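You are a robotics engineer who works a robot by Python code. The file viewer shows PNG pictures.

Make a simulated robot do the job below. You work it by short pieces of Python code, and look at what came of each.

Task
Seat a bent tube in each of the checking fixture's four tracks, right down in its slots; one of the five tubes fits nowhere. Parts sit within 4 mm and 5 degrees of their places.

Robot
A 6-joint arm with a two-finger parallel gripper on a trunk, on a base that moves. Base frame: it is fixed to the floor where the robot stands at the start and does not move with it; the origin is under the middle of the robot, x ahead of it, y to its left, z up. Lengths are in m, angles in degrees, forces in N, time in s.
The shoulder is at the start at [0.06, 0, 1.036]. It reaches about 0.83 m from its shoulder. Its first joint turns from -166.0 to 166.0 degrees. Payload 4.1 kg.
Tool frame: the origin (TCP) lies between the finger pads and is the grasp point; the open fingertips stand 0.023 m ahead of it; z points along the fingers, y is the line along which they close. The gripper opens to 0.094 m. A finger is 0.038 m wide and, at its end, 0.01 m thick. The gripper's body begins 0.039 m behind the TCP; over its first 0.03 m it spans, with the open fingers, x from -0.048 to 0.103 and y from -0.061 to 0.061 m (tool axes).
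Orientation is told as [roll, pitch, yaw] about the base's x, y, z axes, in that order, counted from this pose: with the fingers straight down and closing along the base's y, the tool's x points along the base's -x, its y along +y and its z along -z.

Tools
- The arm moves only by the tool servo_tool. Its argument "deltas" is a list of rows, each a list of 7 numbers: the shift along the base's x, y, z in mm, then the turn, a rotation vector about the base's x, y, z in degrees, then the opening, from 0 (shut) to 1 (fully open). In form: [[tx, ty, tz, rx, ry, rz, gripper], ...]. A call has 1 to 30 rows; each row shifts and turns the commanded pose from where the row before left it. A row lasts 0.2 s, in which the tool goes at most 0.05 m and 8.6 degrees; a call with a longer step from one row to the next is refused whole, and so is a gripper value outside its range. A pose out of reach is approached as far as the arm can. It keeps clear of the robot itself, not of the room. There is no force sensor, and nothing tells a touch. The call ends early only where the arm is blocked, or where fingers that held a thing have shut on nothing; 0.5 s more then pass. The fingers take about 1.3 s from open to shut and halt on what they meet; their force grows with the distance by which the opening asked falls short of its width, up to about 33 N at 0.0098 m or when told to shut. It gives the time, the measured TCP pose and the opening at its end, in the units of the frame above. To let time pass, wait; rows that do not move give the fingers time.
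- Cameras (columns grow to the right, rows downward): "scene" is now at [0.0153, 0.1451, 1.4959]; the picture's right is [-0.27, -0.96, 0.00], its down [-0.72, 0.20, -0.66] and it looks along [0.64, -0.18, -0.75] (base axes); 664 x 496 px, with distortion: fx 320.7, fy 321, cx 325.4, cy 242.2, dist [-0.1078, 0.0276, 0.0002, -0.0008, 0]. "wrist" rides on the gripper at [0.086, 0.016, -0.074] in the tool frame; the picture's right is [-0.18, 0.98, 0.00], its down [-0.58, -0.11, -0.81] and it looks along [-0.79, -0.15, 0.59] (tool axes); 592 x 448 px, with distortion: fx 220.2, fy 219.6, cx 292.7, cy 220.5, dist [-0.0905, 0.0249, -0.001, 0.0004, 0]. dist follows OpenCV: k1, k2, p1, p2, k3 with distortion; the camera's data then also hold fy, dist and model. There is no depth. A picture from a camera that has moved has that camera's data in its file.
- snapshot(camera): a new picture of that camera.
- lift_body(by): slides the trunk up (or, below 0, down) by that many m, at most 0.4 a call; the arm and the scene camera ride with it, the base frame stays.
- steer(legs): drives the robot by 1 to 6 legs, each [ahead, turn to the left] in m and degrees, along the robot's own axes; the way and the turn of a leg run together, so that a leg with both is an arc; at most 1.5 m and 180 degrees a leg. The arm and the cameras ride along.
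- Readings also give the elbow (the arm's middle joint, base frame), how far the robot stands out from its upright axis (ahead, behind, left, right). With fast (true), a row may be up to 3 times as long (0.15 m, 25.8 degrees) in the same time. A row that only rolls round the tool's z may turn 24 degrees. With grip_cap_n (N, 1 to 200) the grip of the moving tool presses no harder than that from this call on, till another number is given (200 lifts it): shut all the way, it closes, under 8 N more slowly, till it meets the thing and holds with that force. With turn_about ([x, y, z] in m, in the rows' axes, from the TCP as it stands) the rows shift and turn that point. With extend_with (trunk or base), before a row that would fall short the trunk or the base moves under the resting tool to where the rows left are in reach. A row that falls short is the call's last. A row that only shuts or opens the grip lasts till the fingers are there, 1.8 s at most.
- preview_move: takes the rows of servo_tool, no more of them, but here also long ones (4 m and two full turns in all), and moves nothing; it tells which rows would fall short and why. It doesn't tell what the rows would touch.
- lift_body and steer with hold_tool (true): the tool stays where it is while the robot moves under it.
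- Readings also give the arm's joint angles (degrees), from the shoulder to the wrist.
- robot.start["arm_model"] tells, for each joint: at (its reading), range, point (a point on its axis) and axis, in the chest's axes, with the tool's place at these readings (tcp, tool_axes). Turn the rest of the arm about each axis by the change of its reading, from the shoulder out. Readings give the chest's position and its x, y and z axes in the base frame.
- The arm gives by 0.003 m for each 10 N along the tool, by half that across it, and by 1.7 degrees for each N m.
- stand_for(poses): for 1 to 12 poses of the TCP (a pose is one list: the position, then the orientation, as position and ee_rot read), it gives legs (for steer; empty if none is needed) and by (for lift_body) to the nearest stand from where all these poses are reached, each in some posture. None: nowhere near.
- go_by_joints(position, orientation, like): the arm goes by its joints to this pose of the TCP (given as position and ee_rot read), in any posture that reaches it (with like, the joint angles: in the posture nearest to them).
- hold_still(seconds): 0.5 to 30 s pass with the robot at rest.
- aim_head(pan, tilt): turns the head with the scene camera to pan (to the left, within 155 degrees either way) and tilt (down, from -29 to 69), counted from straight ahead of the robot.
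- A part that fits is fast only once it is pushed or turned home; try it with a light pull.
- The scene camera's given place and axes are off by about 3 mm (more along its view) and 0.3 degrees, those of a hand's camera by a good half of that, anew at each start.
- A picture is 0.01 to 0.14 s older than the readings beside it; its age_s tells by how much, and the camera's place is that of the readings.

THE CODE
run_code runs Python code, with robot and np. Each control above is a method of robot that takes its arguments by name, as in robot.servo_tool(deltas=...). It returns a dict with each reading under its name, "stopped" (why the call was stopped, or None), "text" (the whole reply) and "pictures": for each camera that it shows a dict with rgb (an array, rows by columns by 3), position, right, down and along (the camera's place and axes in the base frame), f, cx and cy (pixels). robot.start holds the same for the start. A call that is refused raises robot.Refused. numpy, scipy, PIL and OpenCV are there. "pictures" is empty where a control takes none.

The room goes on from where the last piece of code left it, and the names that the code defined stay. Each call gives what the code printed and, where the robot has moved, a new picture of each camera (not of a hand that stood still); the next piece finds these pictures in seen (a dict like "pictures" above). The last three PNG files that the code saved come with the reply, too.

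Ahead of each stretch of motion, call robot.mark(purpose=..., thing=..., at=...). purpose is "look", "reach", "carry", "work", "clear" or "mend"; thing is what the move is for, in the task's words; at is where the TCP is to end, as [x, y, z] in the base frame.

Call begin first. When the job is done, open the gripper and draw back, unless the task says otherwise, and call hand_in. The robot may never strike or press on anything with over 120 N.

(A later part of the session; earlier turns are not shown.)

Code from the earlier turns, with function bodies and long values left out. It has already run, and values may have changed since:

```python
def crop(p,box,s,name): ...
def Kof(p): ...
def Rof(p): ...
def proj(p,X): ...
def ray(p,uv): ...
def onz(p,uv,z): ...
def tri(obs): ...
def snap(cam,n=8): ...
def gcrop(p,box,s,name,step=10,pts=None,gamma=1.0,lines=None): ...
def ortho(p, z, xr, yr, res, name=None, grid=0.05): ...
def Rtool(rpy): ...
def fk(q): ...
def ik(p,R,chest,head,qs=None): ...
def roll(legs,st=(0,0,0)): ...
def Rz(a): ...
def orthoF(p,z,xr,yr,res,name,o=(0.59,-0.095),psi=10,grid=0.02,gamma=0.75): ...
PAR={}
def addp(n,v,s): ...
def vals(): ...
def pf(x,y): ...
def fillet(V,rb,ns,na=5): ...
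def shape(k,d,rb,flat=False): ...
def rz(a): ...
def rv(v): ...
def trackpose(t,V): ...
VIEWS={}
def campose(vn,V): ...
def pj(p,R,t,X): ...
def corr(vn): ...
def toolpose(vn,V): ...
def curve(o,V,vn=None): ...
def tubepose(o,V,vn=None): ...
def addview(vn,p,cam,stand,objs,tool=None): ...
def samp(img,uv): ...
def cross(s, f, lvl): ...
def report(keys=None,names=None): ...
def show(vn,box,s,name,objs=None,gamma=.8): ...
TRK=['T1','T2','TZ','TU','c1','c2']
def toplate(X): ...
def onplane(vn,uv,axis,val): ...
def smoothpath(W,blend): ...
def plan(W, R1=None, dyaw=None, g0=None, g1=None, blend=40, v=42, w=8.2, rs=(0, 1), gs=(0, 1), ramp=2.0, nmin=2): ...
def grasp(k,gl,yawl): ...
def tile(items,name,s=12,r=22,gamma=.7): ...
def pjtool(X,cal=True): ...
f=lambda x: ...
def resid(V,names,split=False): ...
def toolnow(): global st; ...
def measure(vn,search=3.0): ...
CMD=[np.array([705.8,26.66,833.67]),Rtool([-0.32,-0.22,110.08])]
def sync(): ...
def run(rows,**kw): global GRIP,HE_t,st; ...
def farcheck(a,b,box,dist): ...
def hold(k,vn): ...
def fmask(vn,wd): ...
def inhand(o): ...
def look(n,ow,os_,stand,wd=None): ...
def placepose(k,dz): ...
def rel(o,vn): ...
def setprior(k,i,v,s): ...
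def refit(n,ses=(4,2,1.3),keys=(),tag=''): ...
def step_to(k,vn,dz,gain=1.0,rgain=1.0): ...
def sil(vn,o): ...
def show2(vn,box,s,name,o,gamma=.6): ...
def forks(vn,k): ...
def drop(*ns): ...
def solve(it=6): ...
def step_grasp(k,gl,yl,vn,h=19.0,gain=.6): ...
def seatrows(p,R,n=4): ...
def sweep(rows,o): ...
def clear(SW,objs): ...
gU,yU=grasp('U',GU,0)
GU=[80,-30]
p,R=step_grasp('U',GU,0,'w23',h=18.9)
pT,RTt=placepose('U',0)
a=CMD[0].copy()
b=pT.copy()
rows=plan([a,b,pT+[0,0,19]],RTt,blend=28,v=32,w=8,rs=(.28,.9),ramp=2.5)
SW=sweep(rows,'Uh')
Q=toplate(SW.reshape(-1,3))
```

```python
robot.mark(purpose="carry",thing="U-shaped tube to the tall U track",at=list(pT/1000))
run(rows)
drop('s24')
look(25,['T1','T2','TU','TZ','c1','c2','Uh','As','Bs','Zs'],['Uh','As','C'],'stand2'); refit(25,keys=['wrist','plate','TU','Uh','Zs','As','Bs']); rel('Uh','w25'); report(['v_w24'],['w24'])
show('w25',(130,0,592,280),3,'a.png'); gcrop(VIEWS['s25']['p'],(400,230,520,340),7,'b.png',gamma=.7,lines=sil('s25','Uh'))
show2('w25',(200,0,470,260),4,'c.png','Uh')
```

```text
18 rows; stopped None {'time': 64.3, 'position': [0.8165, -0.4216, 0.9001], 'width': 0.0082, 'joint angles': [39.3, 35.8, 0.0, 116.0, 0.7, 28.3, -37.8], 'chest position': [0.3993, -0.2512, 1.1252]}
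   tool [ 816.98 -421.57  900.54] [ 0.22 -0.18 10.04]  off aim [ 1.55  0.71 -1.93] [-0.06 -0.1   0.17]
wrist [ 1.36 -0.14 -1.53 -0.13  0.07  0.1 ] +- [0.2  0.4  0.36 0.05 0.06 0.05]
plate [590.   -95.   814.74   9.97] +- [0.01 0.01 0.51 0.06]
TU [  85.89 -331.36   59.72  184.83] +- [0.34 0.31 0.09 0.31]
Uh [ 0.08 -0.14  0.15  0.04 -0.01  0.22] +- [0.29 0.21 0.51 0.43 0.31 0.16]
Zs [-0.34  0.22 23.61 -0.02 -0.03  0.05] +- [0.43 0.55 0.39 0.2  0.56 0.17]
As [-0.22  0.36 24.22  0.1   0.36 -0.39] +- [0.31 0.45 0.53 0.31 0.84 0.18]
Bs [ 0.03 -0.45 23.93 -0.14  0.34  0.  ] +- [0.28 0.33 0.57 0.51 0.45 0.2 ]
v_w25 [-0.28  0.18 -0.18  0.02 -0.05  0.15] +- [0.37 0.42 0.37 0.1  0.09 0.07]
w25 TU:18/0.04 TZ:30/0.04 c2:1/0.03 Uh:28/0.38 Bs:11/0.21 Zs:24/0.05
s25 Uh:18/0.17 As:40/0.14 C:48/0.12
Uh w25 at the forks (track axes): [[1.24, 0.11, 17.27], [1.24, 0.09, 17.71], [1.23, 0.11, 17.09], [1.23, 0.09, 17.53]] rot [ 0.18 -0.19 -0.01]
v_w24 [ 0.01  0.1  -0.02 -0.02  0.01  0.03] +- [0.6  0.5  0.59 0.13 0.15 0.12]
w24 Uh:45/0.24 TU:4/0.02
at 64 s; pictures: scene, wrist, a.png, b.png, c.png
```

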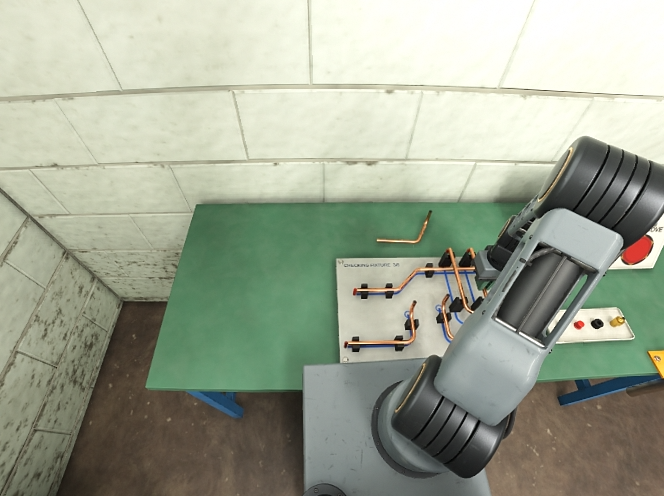

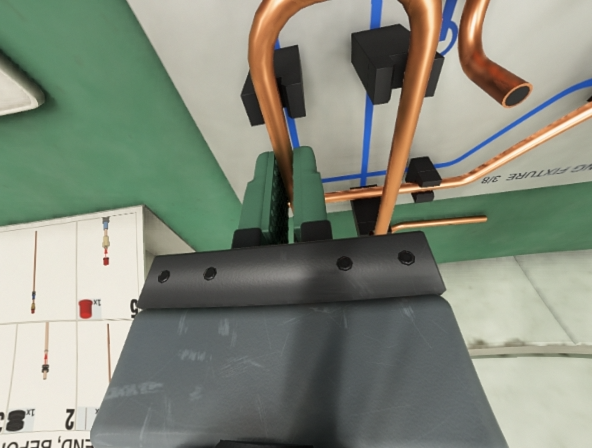

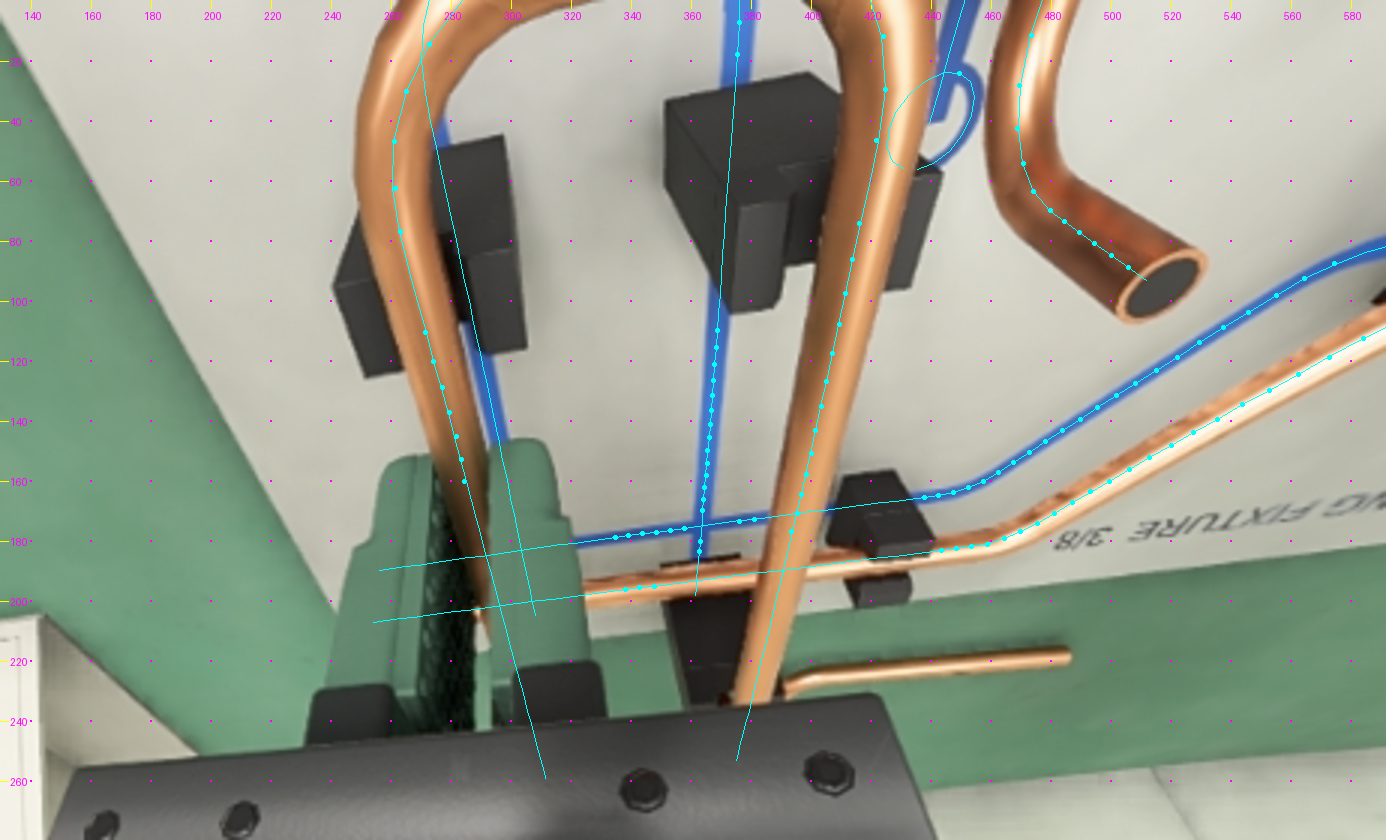

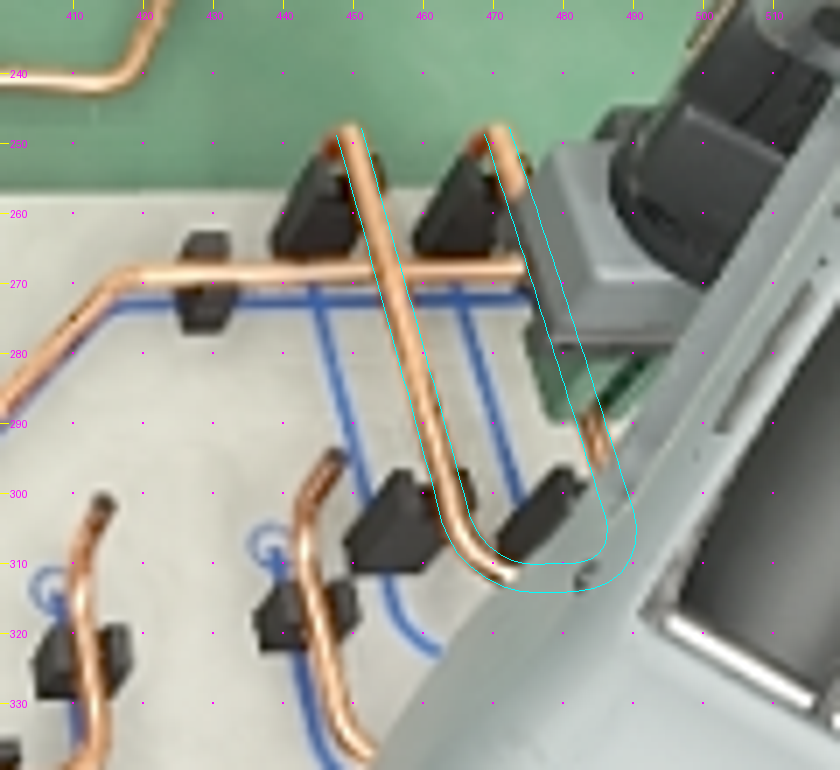

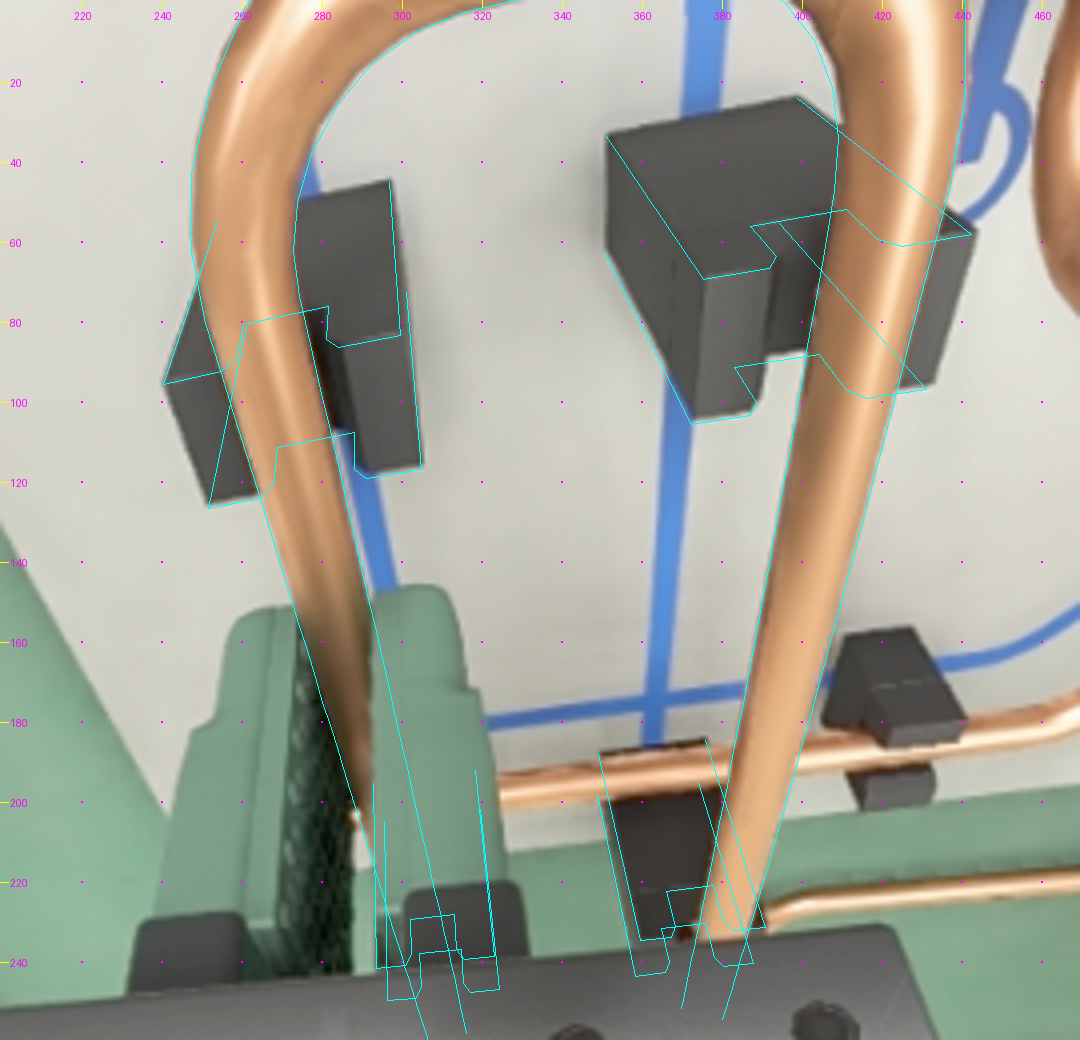

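```python
p,R=step_to('U','w25',10.0,1.0,0.4); p=p+rz(10)@[-.2,0,0]
run(plan([p],R,v=8,ramp=1))
look(26,['TU','TZ','c2','Uh','Bs','Zs'],['Uh','As'],'stand2'); refit(26,(3,1.5),keys=['Uh']); e=rel('Uh','w26')
show2('w26',(200,0,470,260),4,'c.png','Uh')
```

```text
step [-1.14 -0.24 -7.21] [-0.08  0.06  0.  ]
2 rows; stopped None {'time': 65.1, 'position': [0.8159, -0.4228, 0.8954], 'width': 0.0082, 'joint angles': [39.5, 36.8, 0.0, 115.9, 0.7, 27.4, -38.1], 'chest position': [0.3993, -0.2513, 1.1252]}
   tool [ 816.44 -422.76  894.06] [ 0.33 -0.18 10.01]  off aim [ 2.35 -0.21 -1.2 ] [ 0.14 -0.15  0.14]
Uh [ 0.1  -0.16  0.14  0.06 -0.05  0.25] +- [0.27 0.2  0.5  0.42 0.29 0.15]
v_w26 [-0.4  -0.2  -0.31  0.03 -0.04 -0.  ] +- [0.34 0.39 0.32 0.09 0.08 0.07]
w26 TU:17/0.04 TZ:30/0.04 c2:1/0.03 Uh:26/0.36 Bs:11/0.18 Zs:25/0.07
s26 Uh:16/0.41 As:40/0.14
Uh w26 at the forks (track axes): [[-0.03, -1.15, 10.47], [-0.04, -1.11, 10.95], [-0.01, -1.15, 10.31], [-0.01, -1.1, 10.79]] rot [ 0.16 -0.2   0.02]
at 65 s; pictures: scene, wrist, c.png
```

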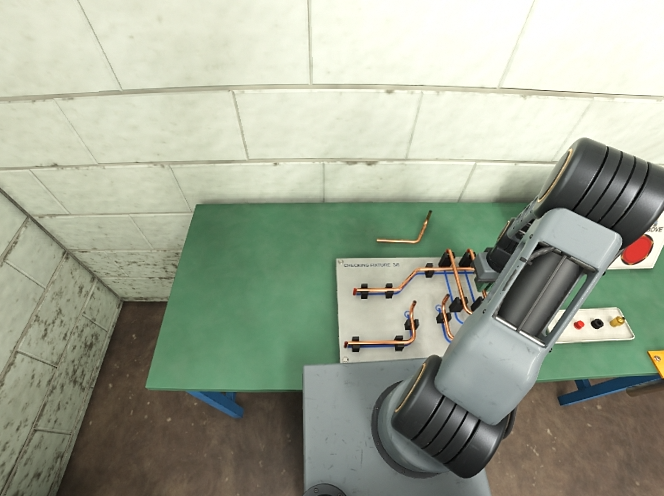

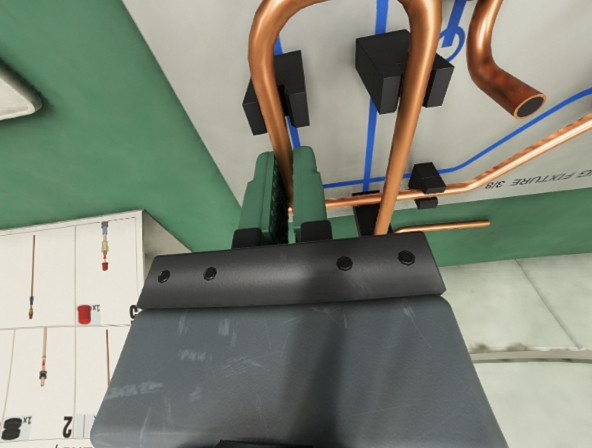

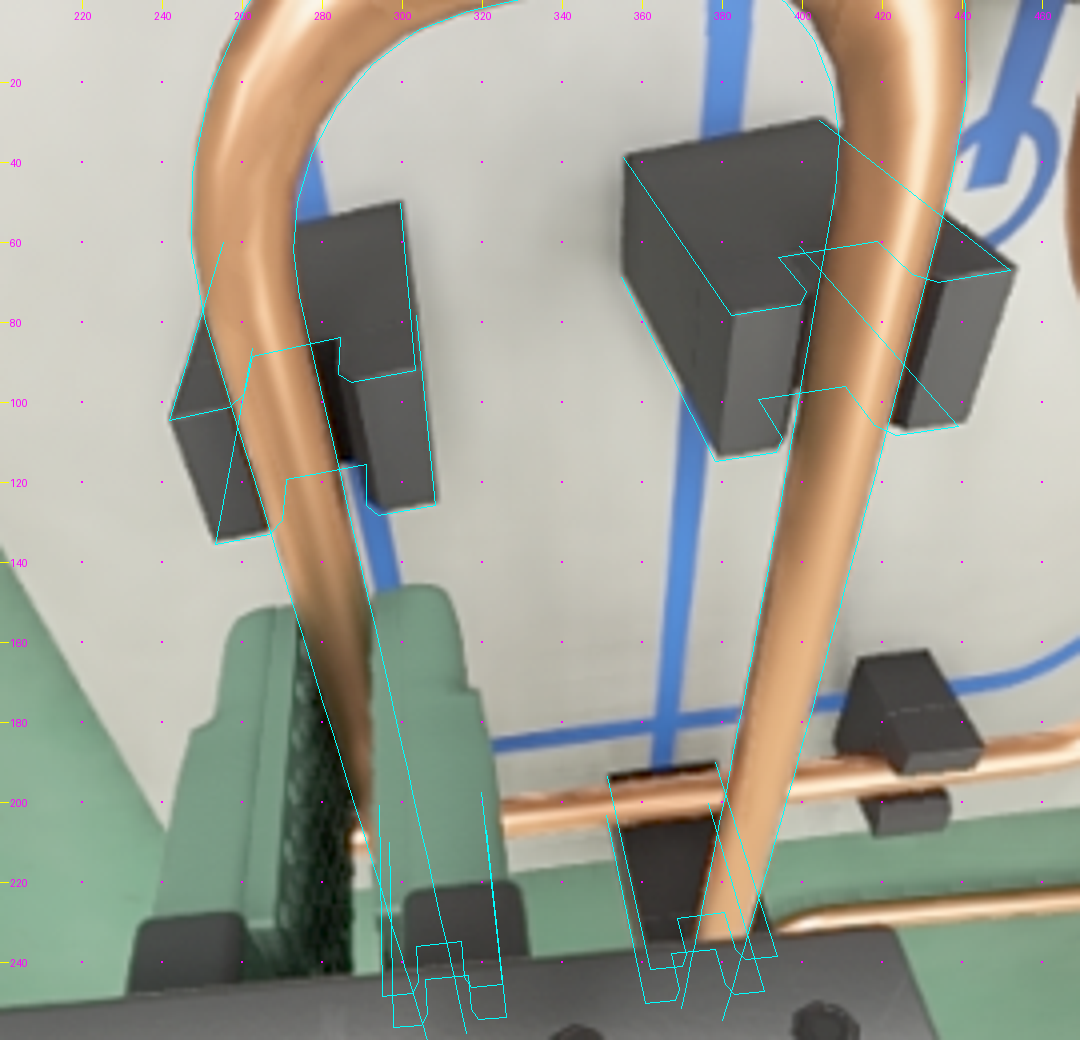

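```python
p,R=step_to('U','w26',-1.8,0.9,0.4)
robot.mark(purpose="work",thing="press the U-shaped tube down into its slots",at=list(p/1000))
run(seatrows(p,R))
look(27,['TU','TZ','c2','Bs','Zs'],['As'],'stand2'); refit(27,(3,1.5),keys=['Uh']); e=rel('Uh','w27')
show2('w27',(200,0,470,260),4,'c.png','Uh'); gcrop(VIEWS['s27']['p'],(400,230,520,340),7,'b.png',gamma=.7,lines=sil('s27','Uh'))
```

```text
step [ -0.11   1.07 -12.25] [-0.08  0.07 -0.01]
4 rows; stopped None {'time': 66.0, 'position': [0.8166, -0.4227, 0.8849], 'width': 0.0082, 'joint angles': [39.3, 38.3, 0.0, 115.6, 0.6, 26.1, -37.8], 'chest position': [0.399, -0.251, 1.1252]}
   tool [ 816.29 -421.6   884.51] [ 0.29 -0.13  9.93]  off aim [ 2.31 -0.11  1.5 ] [ 0.16 -0.17  0.06]
Uh [ 0.11 -0.14  0.13  0.06 -0.05  0.25] +- [0.26 0.2  0.5  0.42 0.29 0.15]
v_w27 [-0.1  -0.14 -0.15  0.    0.03 -0.02] +- [0.31 0.37 0.29 0.09 0.08 0.07]
w27 TU:16/0.03 TZ:24/0.02 c2:1/0.03 Bs:11/0.11 Zs:24/0.05
s27 As:40/0.13
Uh w27 at the forks (track axes): [[0.27, 0.42, 0.89], [0.27, 0.43, 1.31], [0.28, 0.42, 0.74], [0.28, 0.43, 1.17]] rot [ 0.14 -0.18  0.  ]
at 66 s; pictures: scene, wrist, c.png, b.png
```

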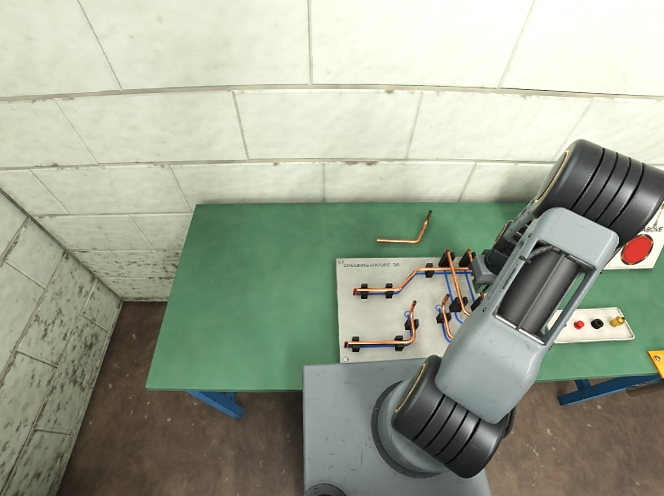

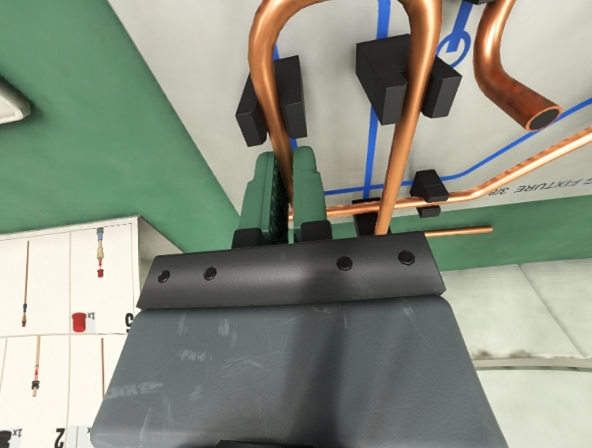

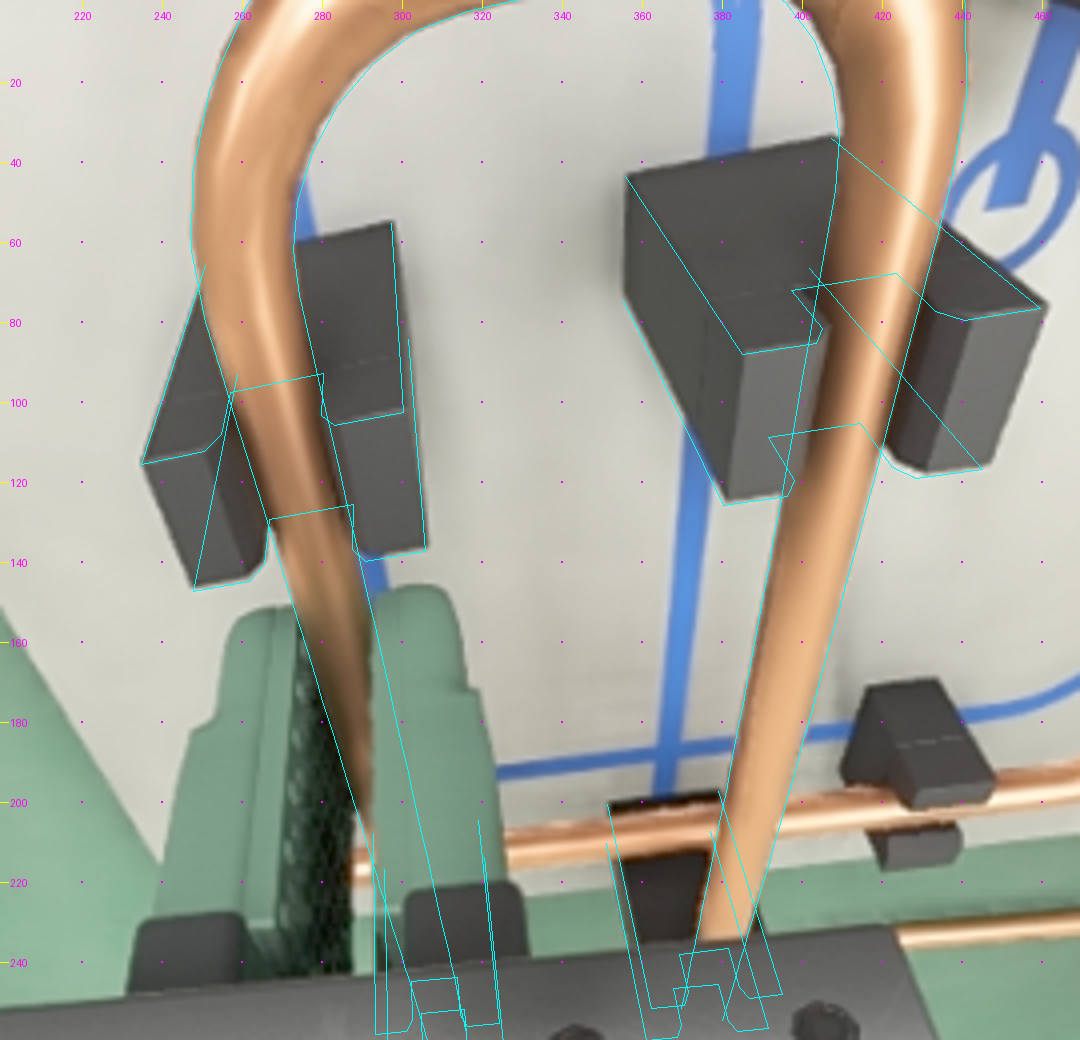

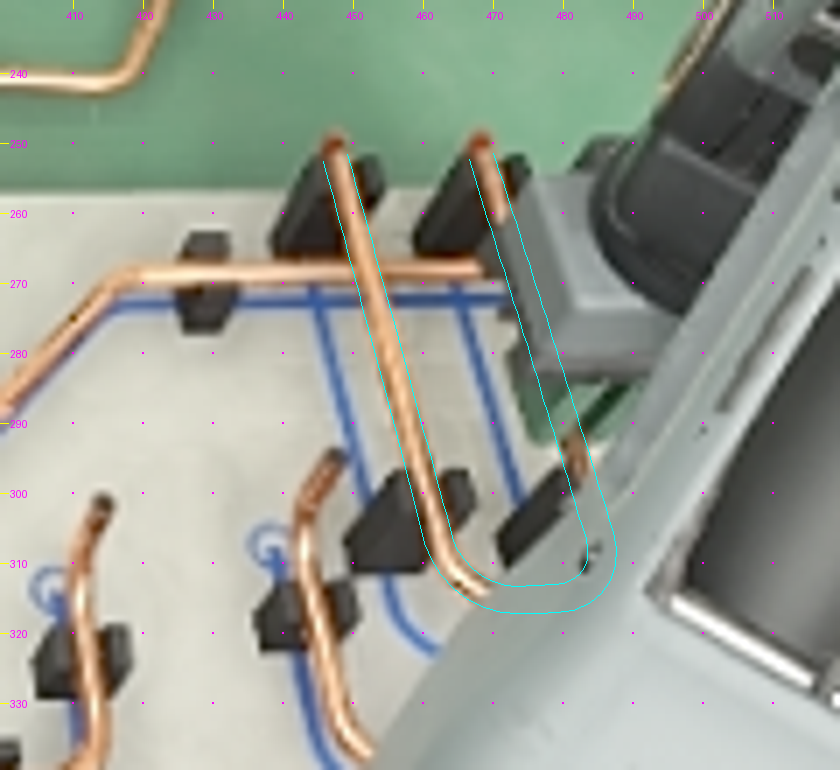

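```python
end=np.array([700,-480,1060.])
robot.mark(purpose="clear",thing="U-shaped tube and the checking fixture",at=list(end/1000))
run([[0,0,0,0,0,0,0.33]])
addp('Us',[0,0,50,0,0,0],[2,2,3,2,2,1])
look(28,['TU','TZ','c2','Bs','Zs','Us'],['Us'],'stand2')
a=CMD[0].copy(); a[2]=975
rows=plan([a,end],None,g1=1.0,blend=45,v=38,gs=(.25,.9),ramp=2.5)
print(robot.preview_move(deltas=rows)['text']); run(rows)
for k in('As','Bs','Zs'): PAR[k][2][:]=[3,3,4,3,3,2]
look(29,TRK+['As','Bs','Zs','Us','C'],TRK+['As','Bs','Zs','Us','C'],'stand2')
refit(28,(3,)); refit(29,(3,1.5),keys=['As','Bs','Zs','Us','C'])
for o in('As','Bs','Zs','Us'): rel(o,'w29')
crop(VIEWS['w29']['p'],(230,0,592,240),4,'a.png'); crop(VIEWS['s29']['p'],(325,195,545,375),6,'b.png')
gcrop(VIEWS['w29']['p'],(230,0,592,240),4,'c.png',step=40,gamma=.7,lines=[u[(np.abs(u-300)<600).all(1)] for o in('As','Bs','Zs','Us') for u in sil('w29',o)])
```

```text
1 rows; stopped None {'time': 66.8, 'position': [0.815, -0.4212, 0.8829], 'width': 0.0315, 'joint angles': [39.4, 38.5, 0.0, 115.8, 0.5, 25.8, -37.8], 'chest position': [0.3991, -0.2512, 1.1251]}
   tool [ 816.16 -421.37  883.49] [ 0.26 -0.05  9.98]  off aim [2.19 0.12 0.48] [ 0.12 -0.1   0.11]
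every row is in reach
9 rows; stopped None {'time': 69.0, 'position': [0.7015, -0.4797, 1.0593], 'width': 0.0938, 'joint angles': [56.9, 5.7, 0.0, 125.9, 0.0, 48.5, -54.9], 'chest position': [0.3992, -0.2512, 1.1251]}
   tool [ 701.92 -481.15 1060.23] [ 0.1 -0.  10.1]  off aim [ 1.92 -1.15  0.23] [-0.04 -0.08  0.24]
v_w28 [-0.27 -1.01 -0.23  0.09 -0.03 -0.03] +- [0.3  0.37 0.29 0.09 0.08 0.07]
w28 TU:15/0.04 TZ:19/0.04 Bs:11/0.29 Zs:23/0.07 Us:30/0.43
s28 Us:14/0.14
As [-0.46  0.6  24.24  0.08  0.47 -0.55] +- [0.3  0.3  0.43 0.26 0.61 0.17]
Bs [ 0.13 -0.38 24.23 -0.11  0.36 -0.03] +- [0.22 0.29 0.49 0.41 0.32 0.18]
Zs [-0.35  0.3  23.64  0.02 -0.05  0.01] +- [0.3  0.41 0.28 0.12 0.34 0.12]
Us [ 0.29  0.43 50.68  0.33 -0.33 -0.06] +- [0.49 0.28 0.8  0.84 0.57 0.19]
C [ 979.39 -276.63    6.81] +- [0.5  0.57 0.25]
v_w29 [ 0.7  -0.53  0.27  0.15  0.02  0.04] +- [0.43 0.46 0.41 0.07 0.07 0.07]
w29 T1:7/0.04 TZ:16/0.03 TU:26/0.07 c1:7/0.08 c2:5/0.03 As:18/0.40 Bs:31/0.17 Zs:24/0.43 Us:17/0.19 C:14/0.20
s29 TU:18/0.05 As:41/0.15 Bs:22/0.32 Zs:34/0.10 Us:29/0.10 C:48/0.12
As w29 at the forks (track axes): [[0.89, 0.59, 0.64], [-0.1, 0.59, 0.49], [-0.47, 0.15, 0.05]] rot [ 0.08  0.47 -0.55]
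Bs w29 at the forks (track axes): [[0.07, -0.38, 0.66], [0.11, -0.38, 0.5], [0.13, -0.41, 0.03]] rot [-0.11  0.36 -0.03]
Zs w29 at the forks (track axes): [[-0.36, 0.3, -0.15], [-0.35, 0.3, -0.17], [-0.34, 0.31, -0.15], [-0.32, 0.31, -0.19]] rot [ 0.02 -0.05  0.01]
Us w29 at the forks (track axes): [[0.32, 0.38, 1.08], [0.32, 0.23, 1.84], [0.25, 0.38, 0.73], [0.25, 0.23, 1.5]] rot [ 0.33 -0.33 -0.06]
at 69 s; pictures: scene, wrist, a.png, b.png, c.png
```

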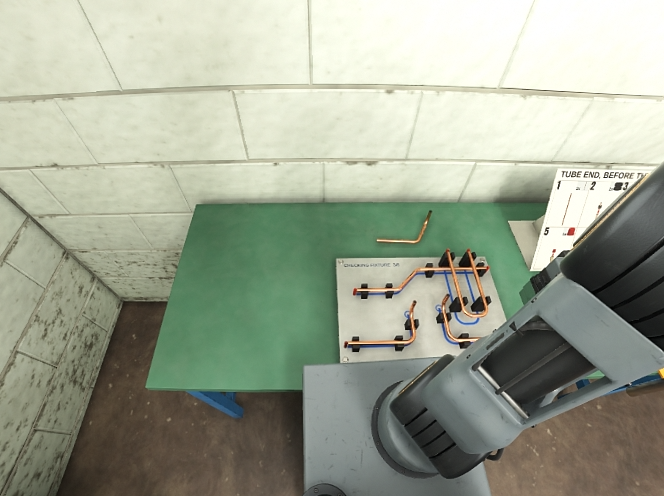

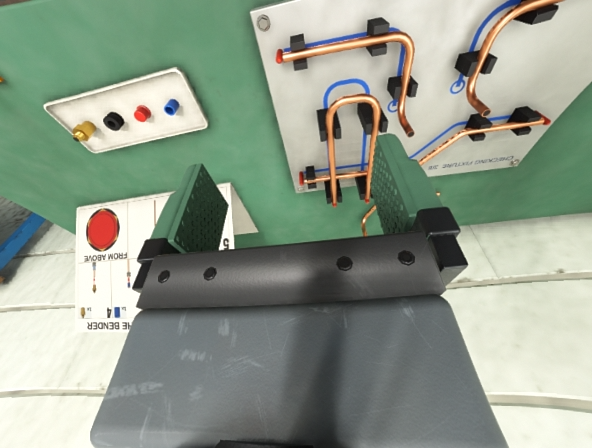

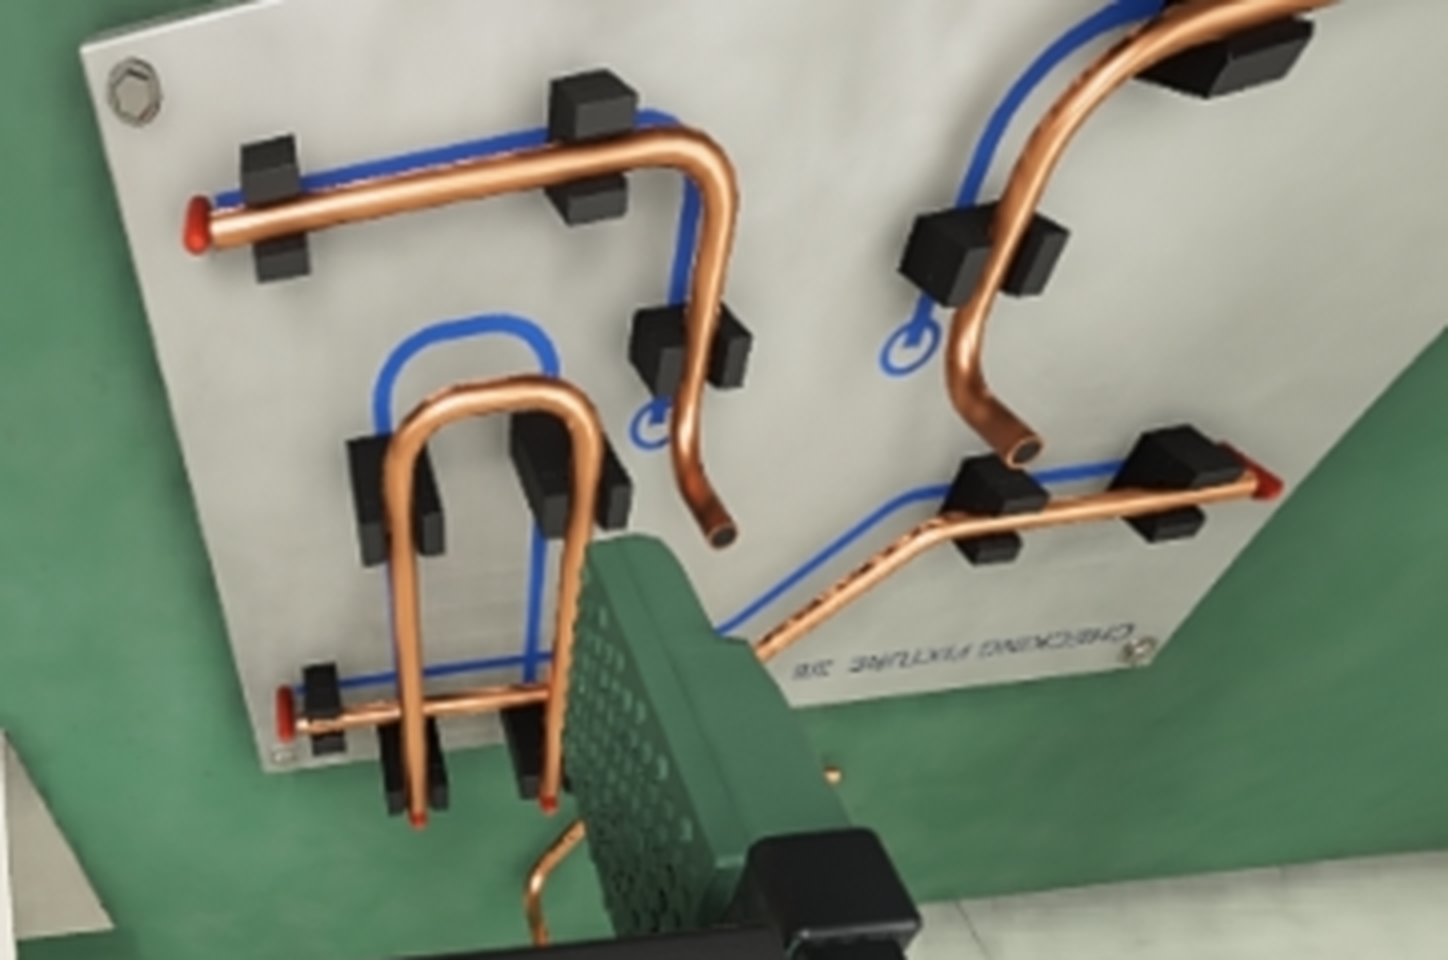

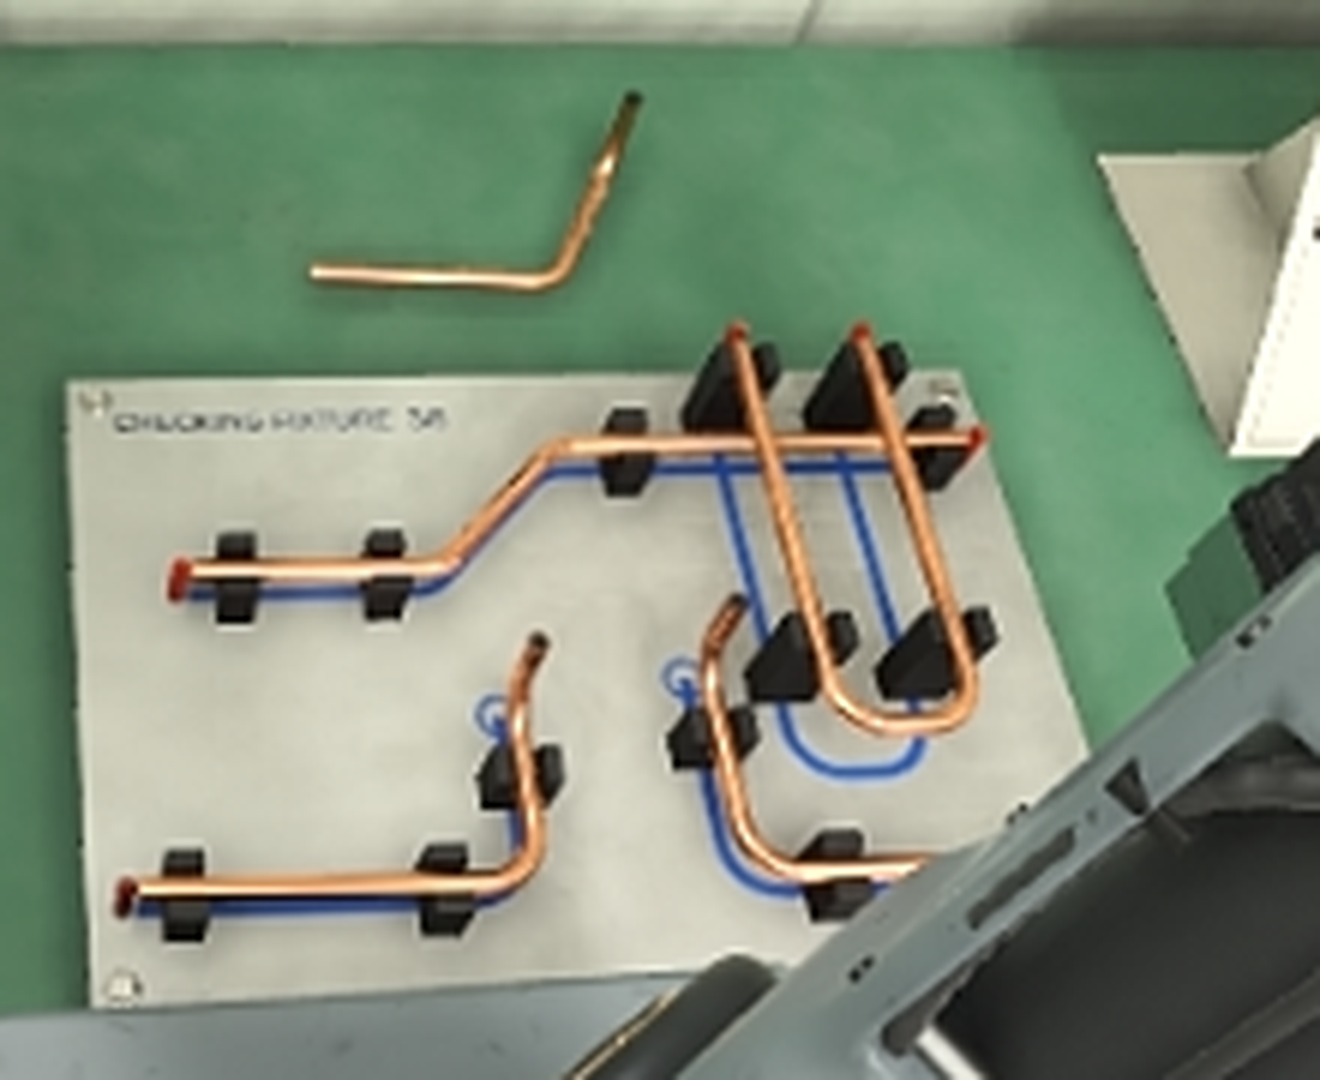

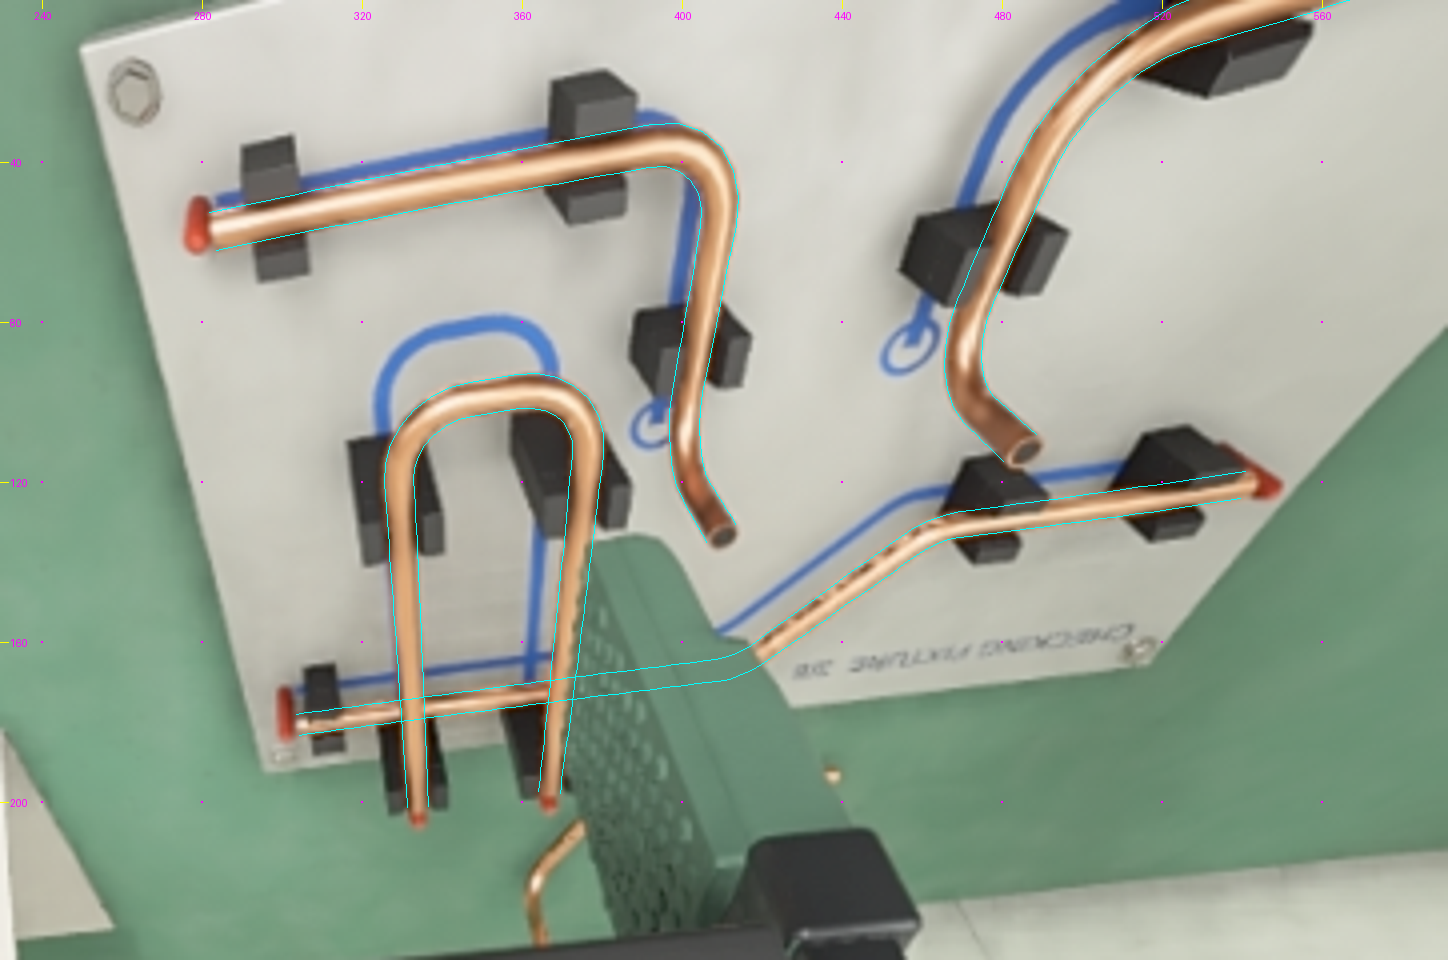

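Request:
hand_in()

```text
Handed in.
```

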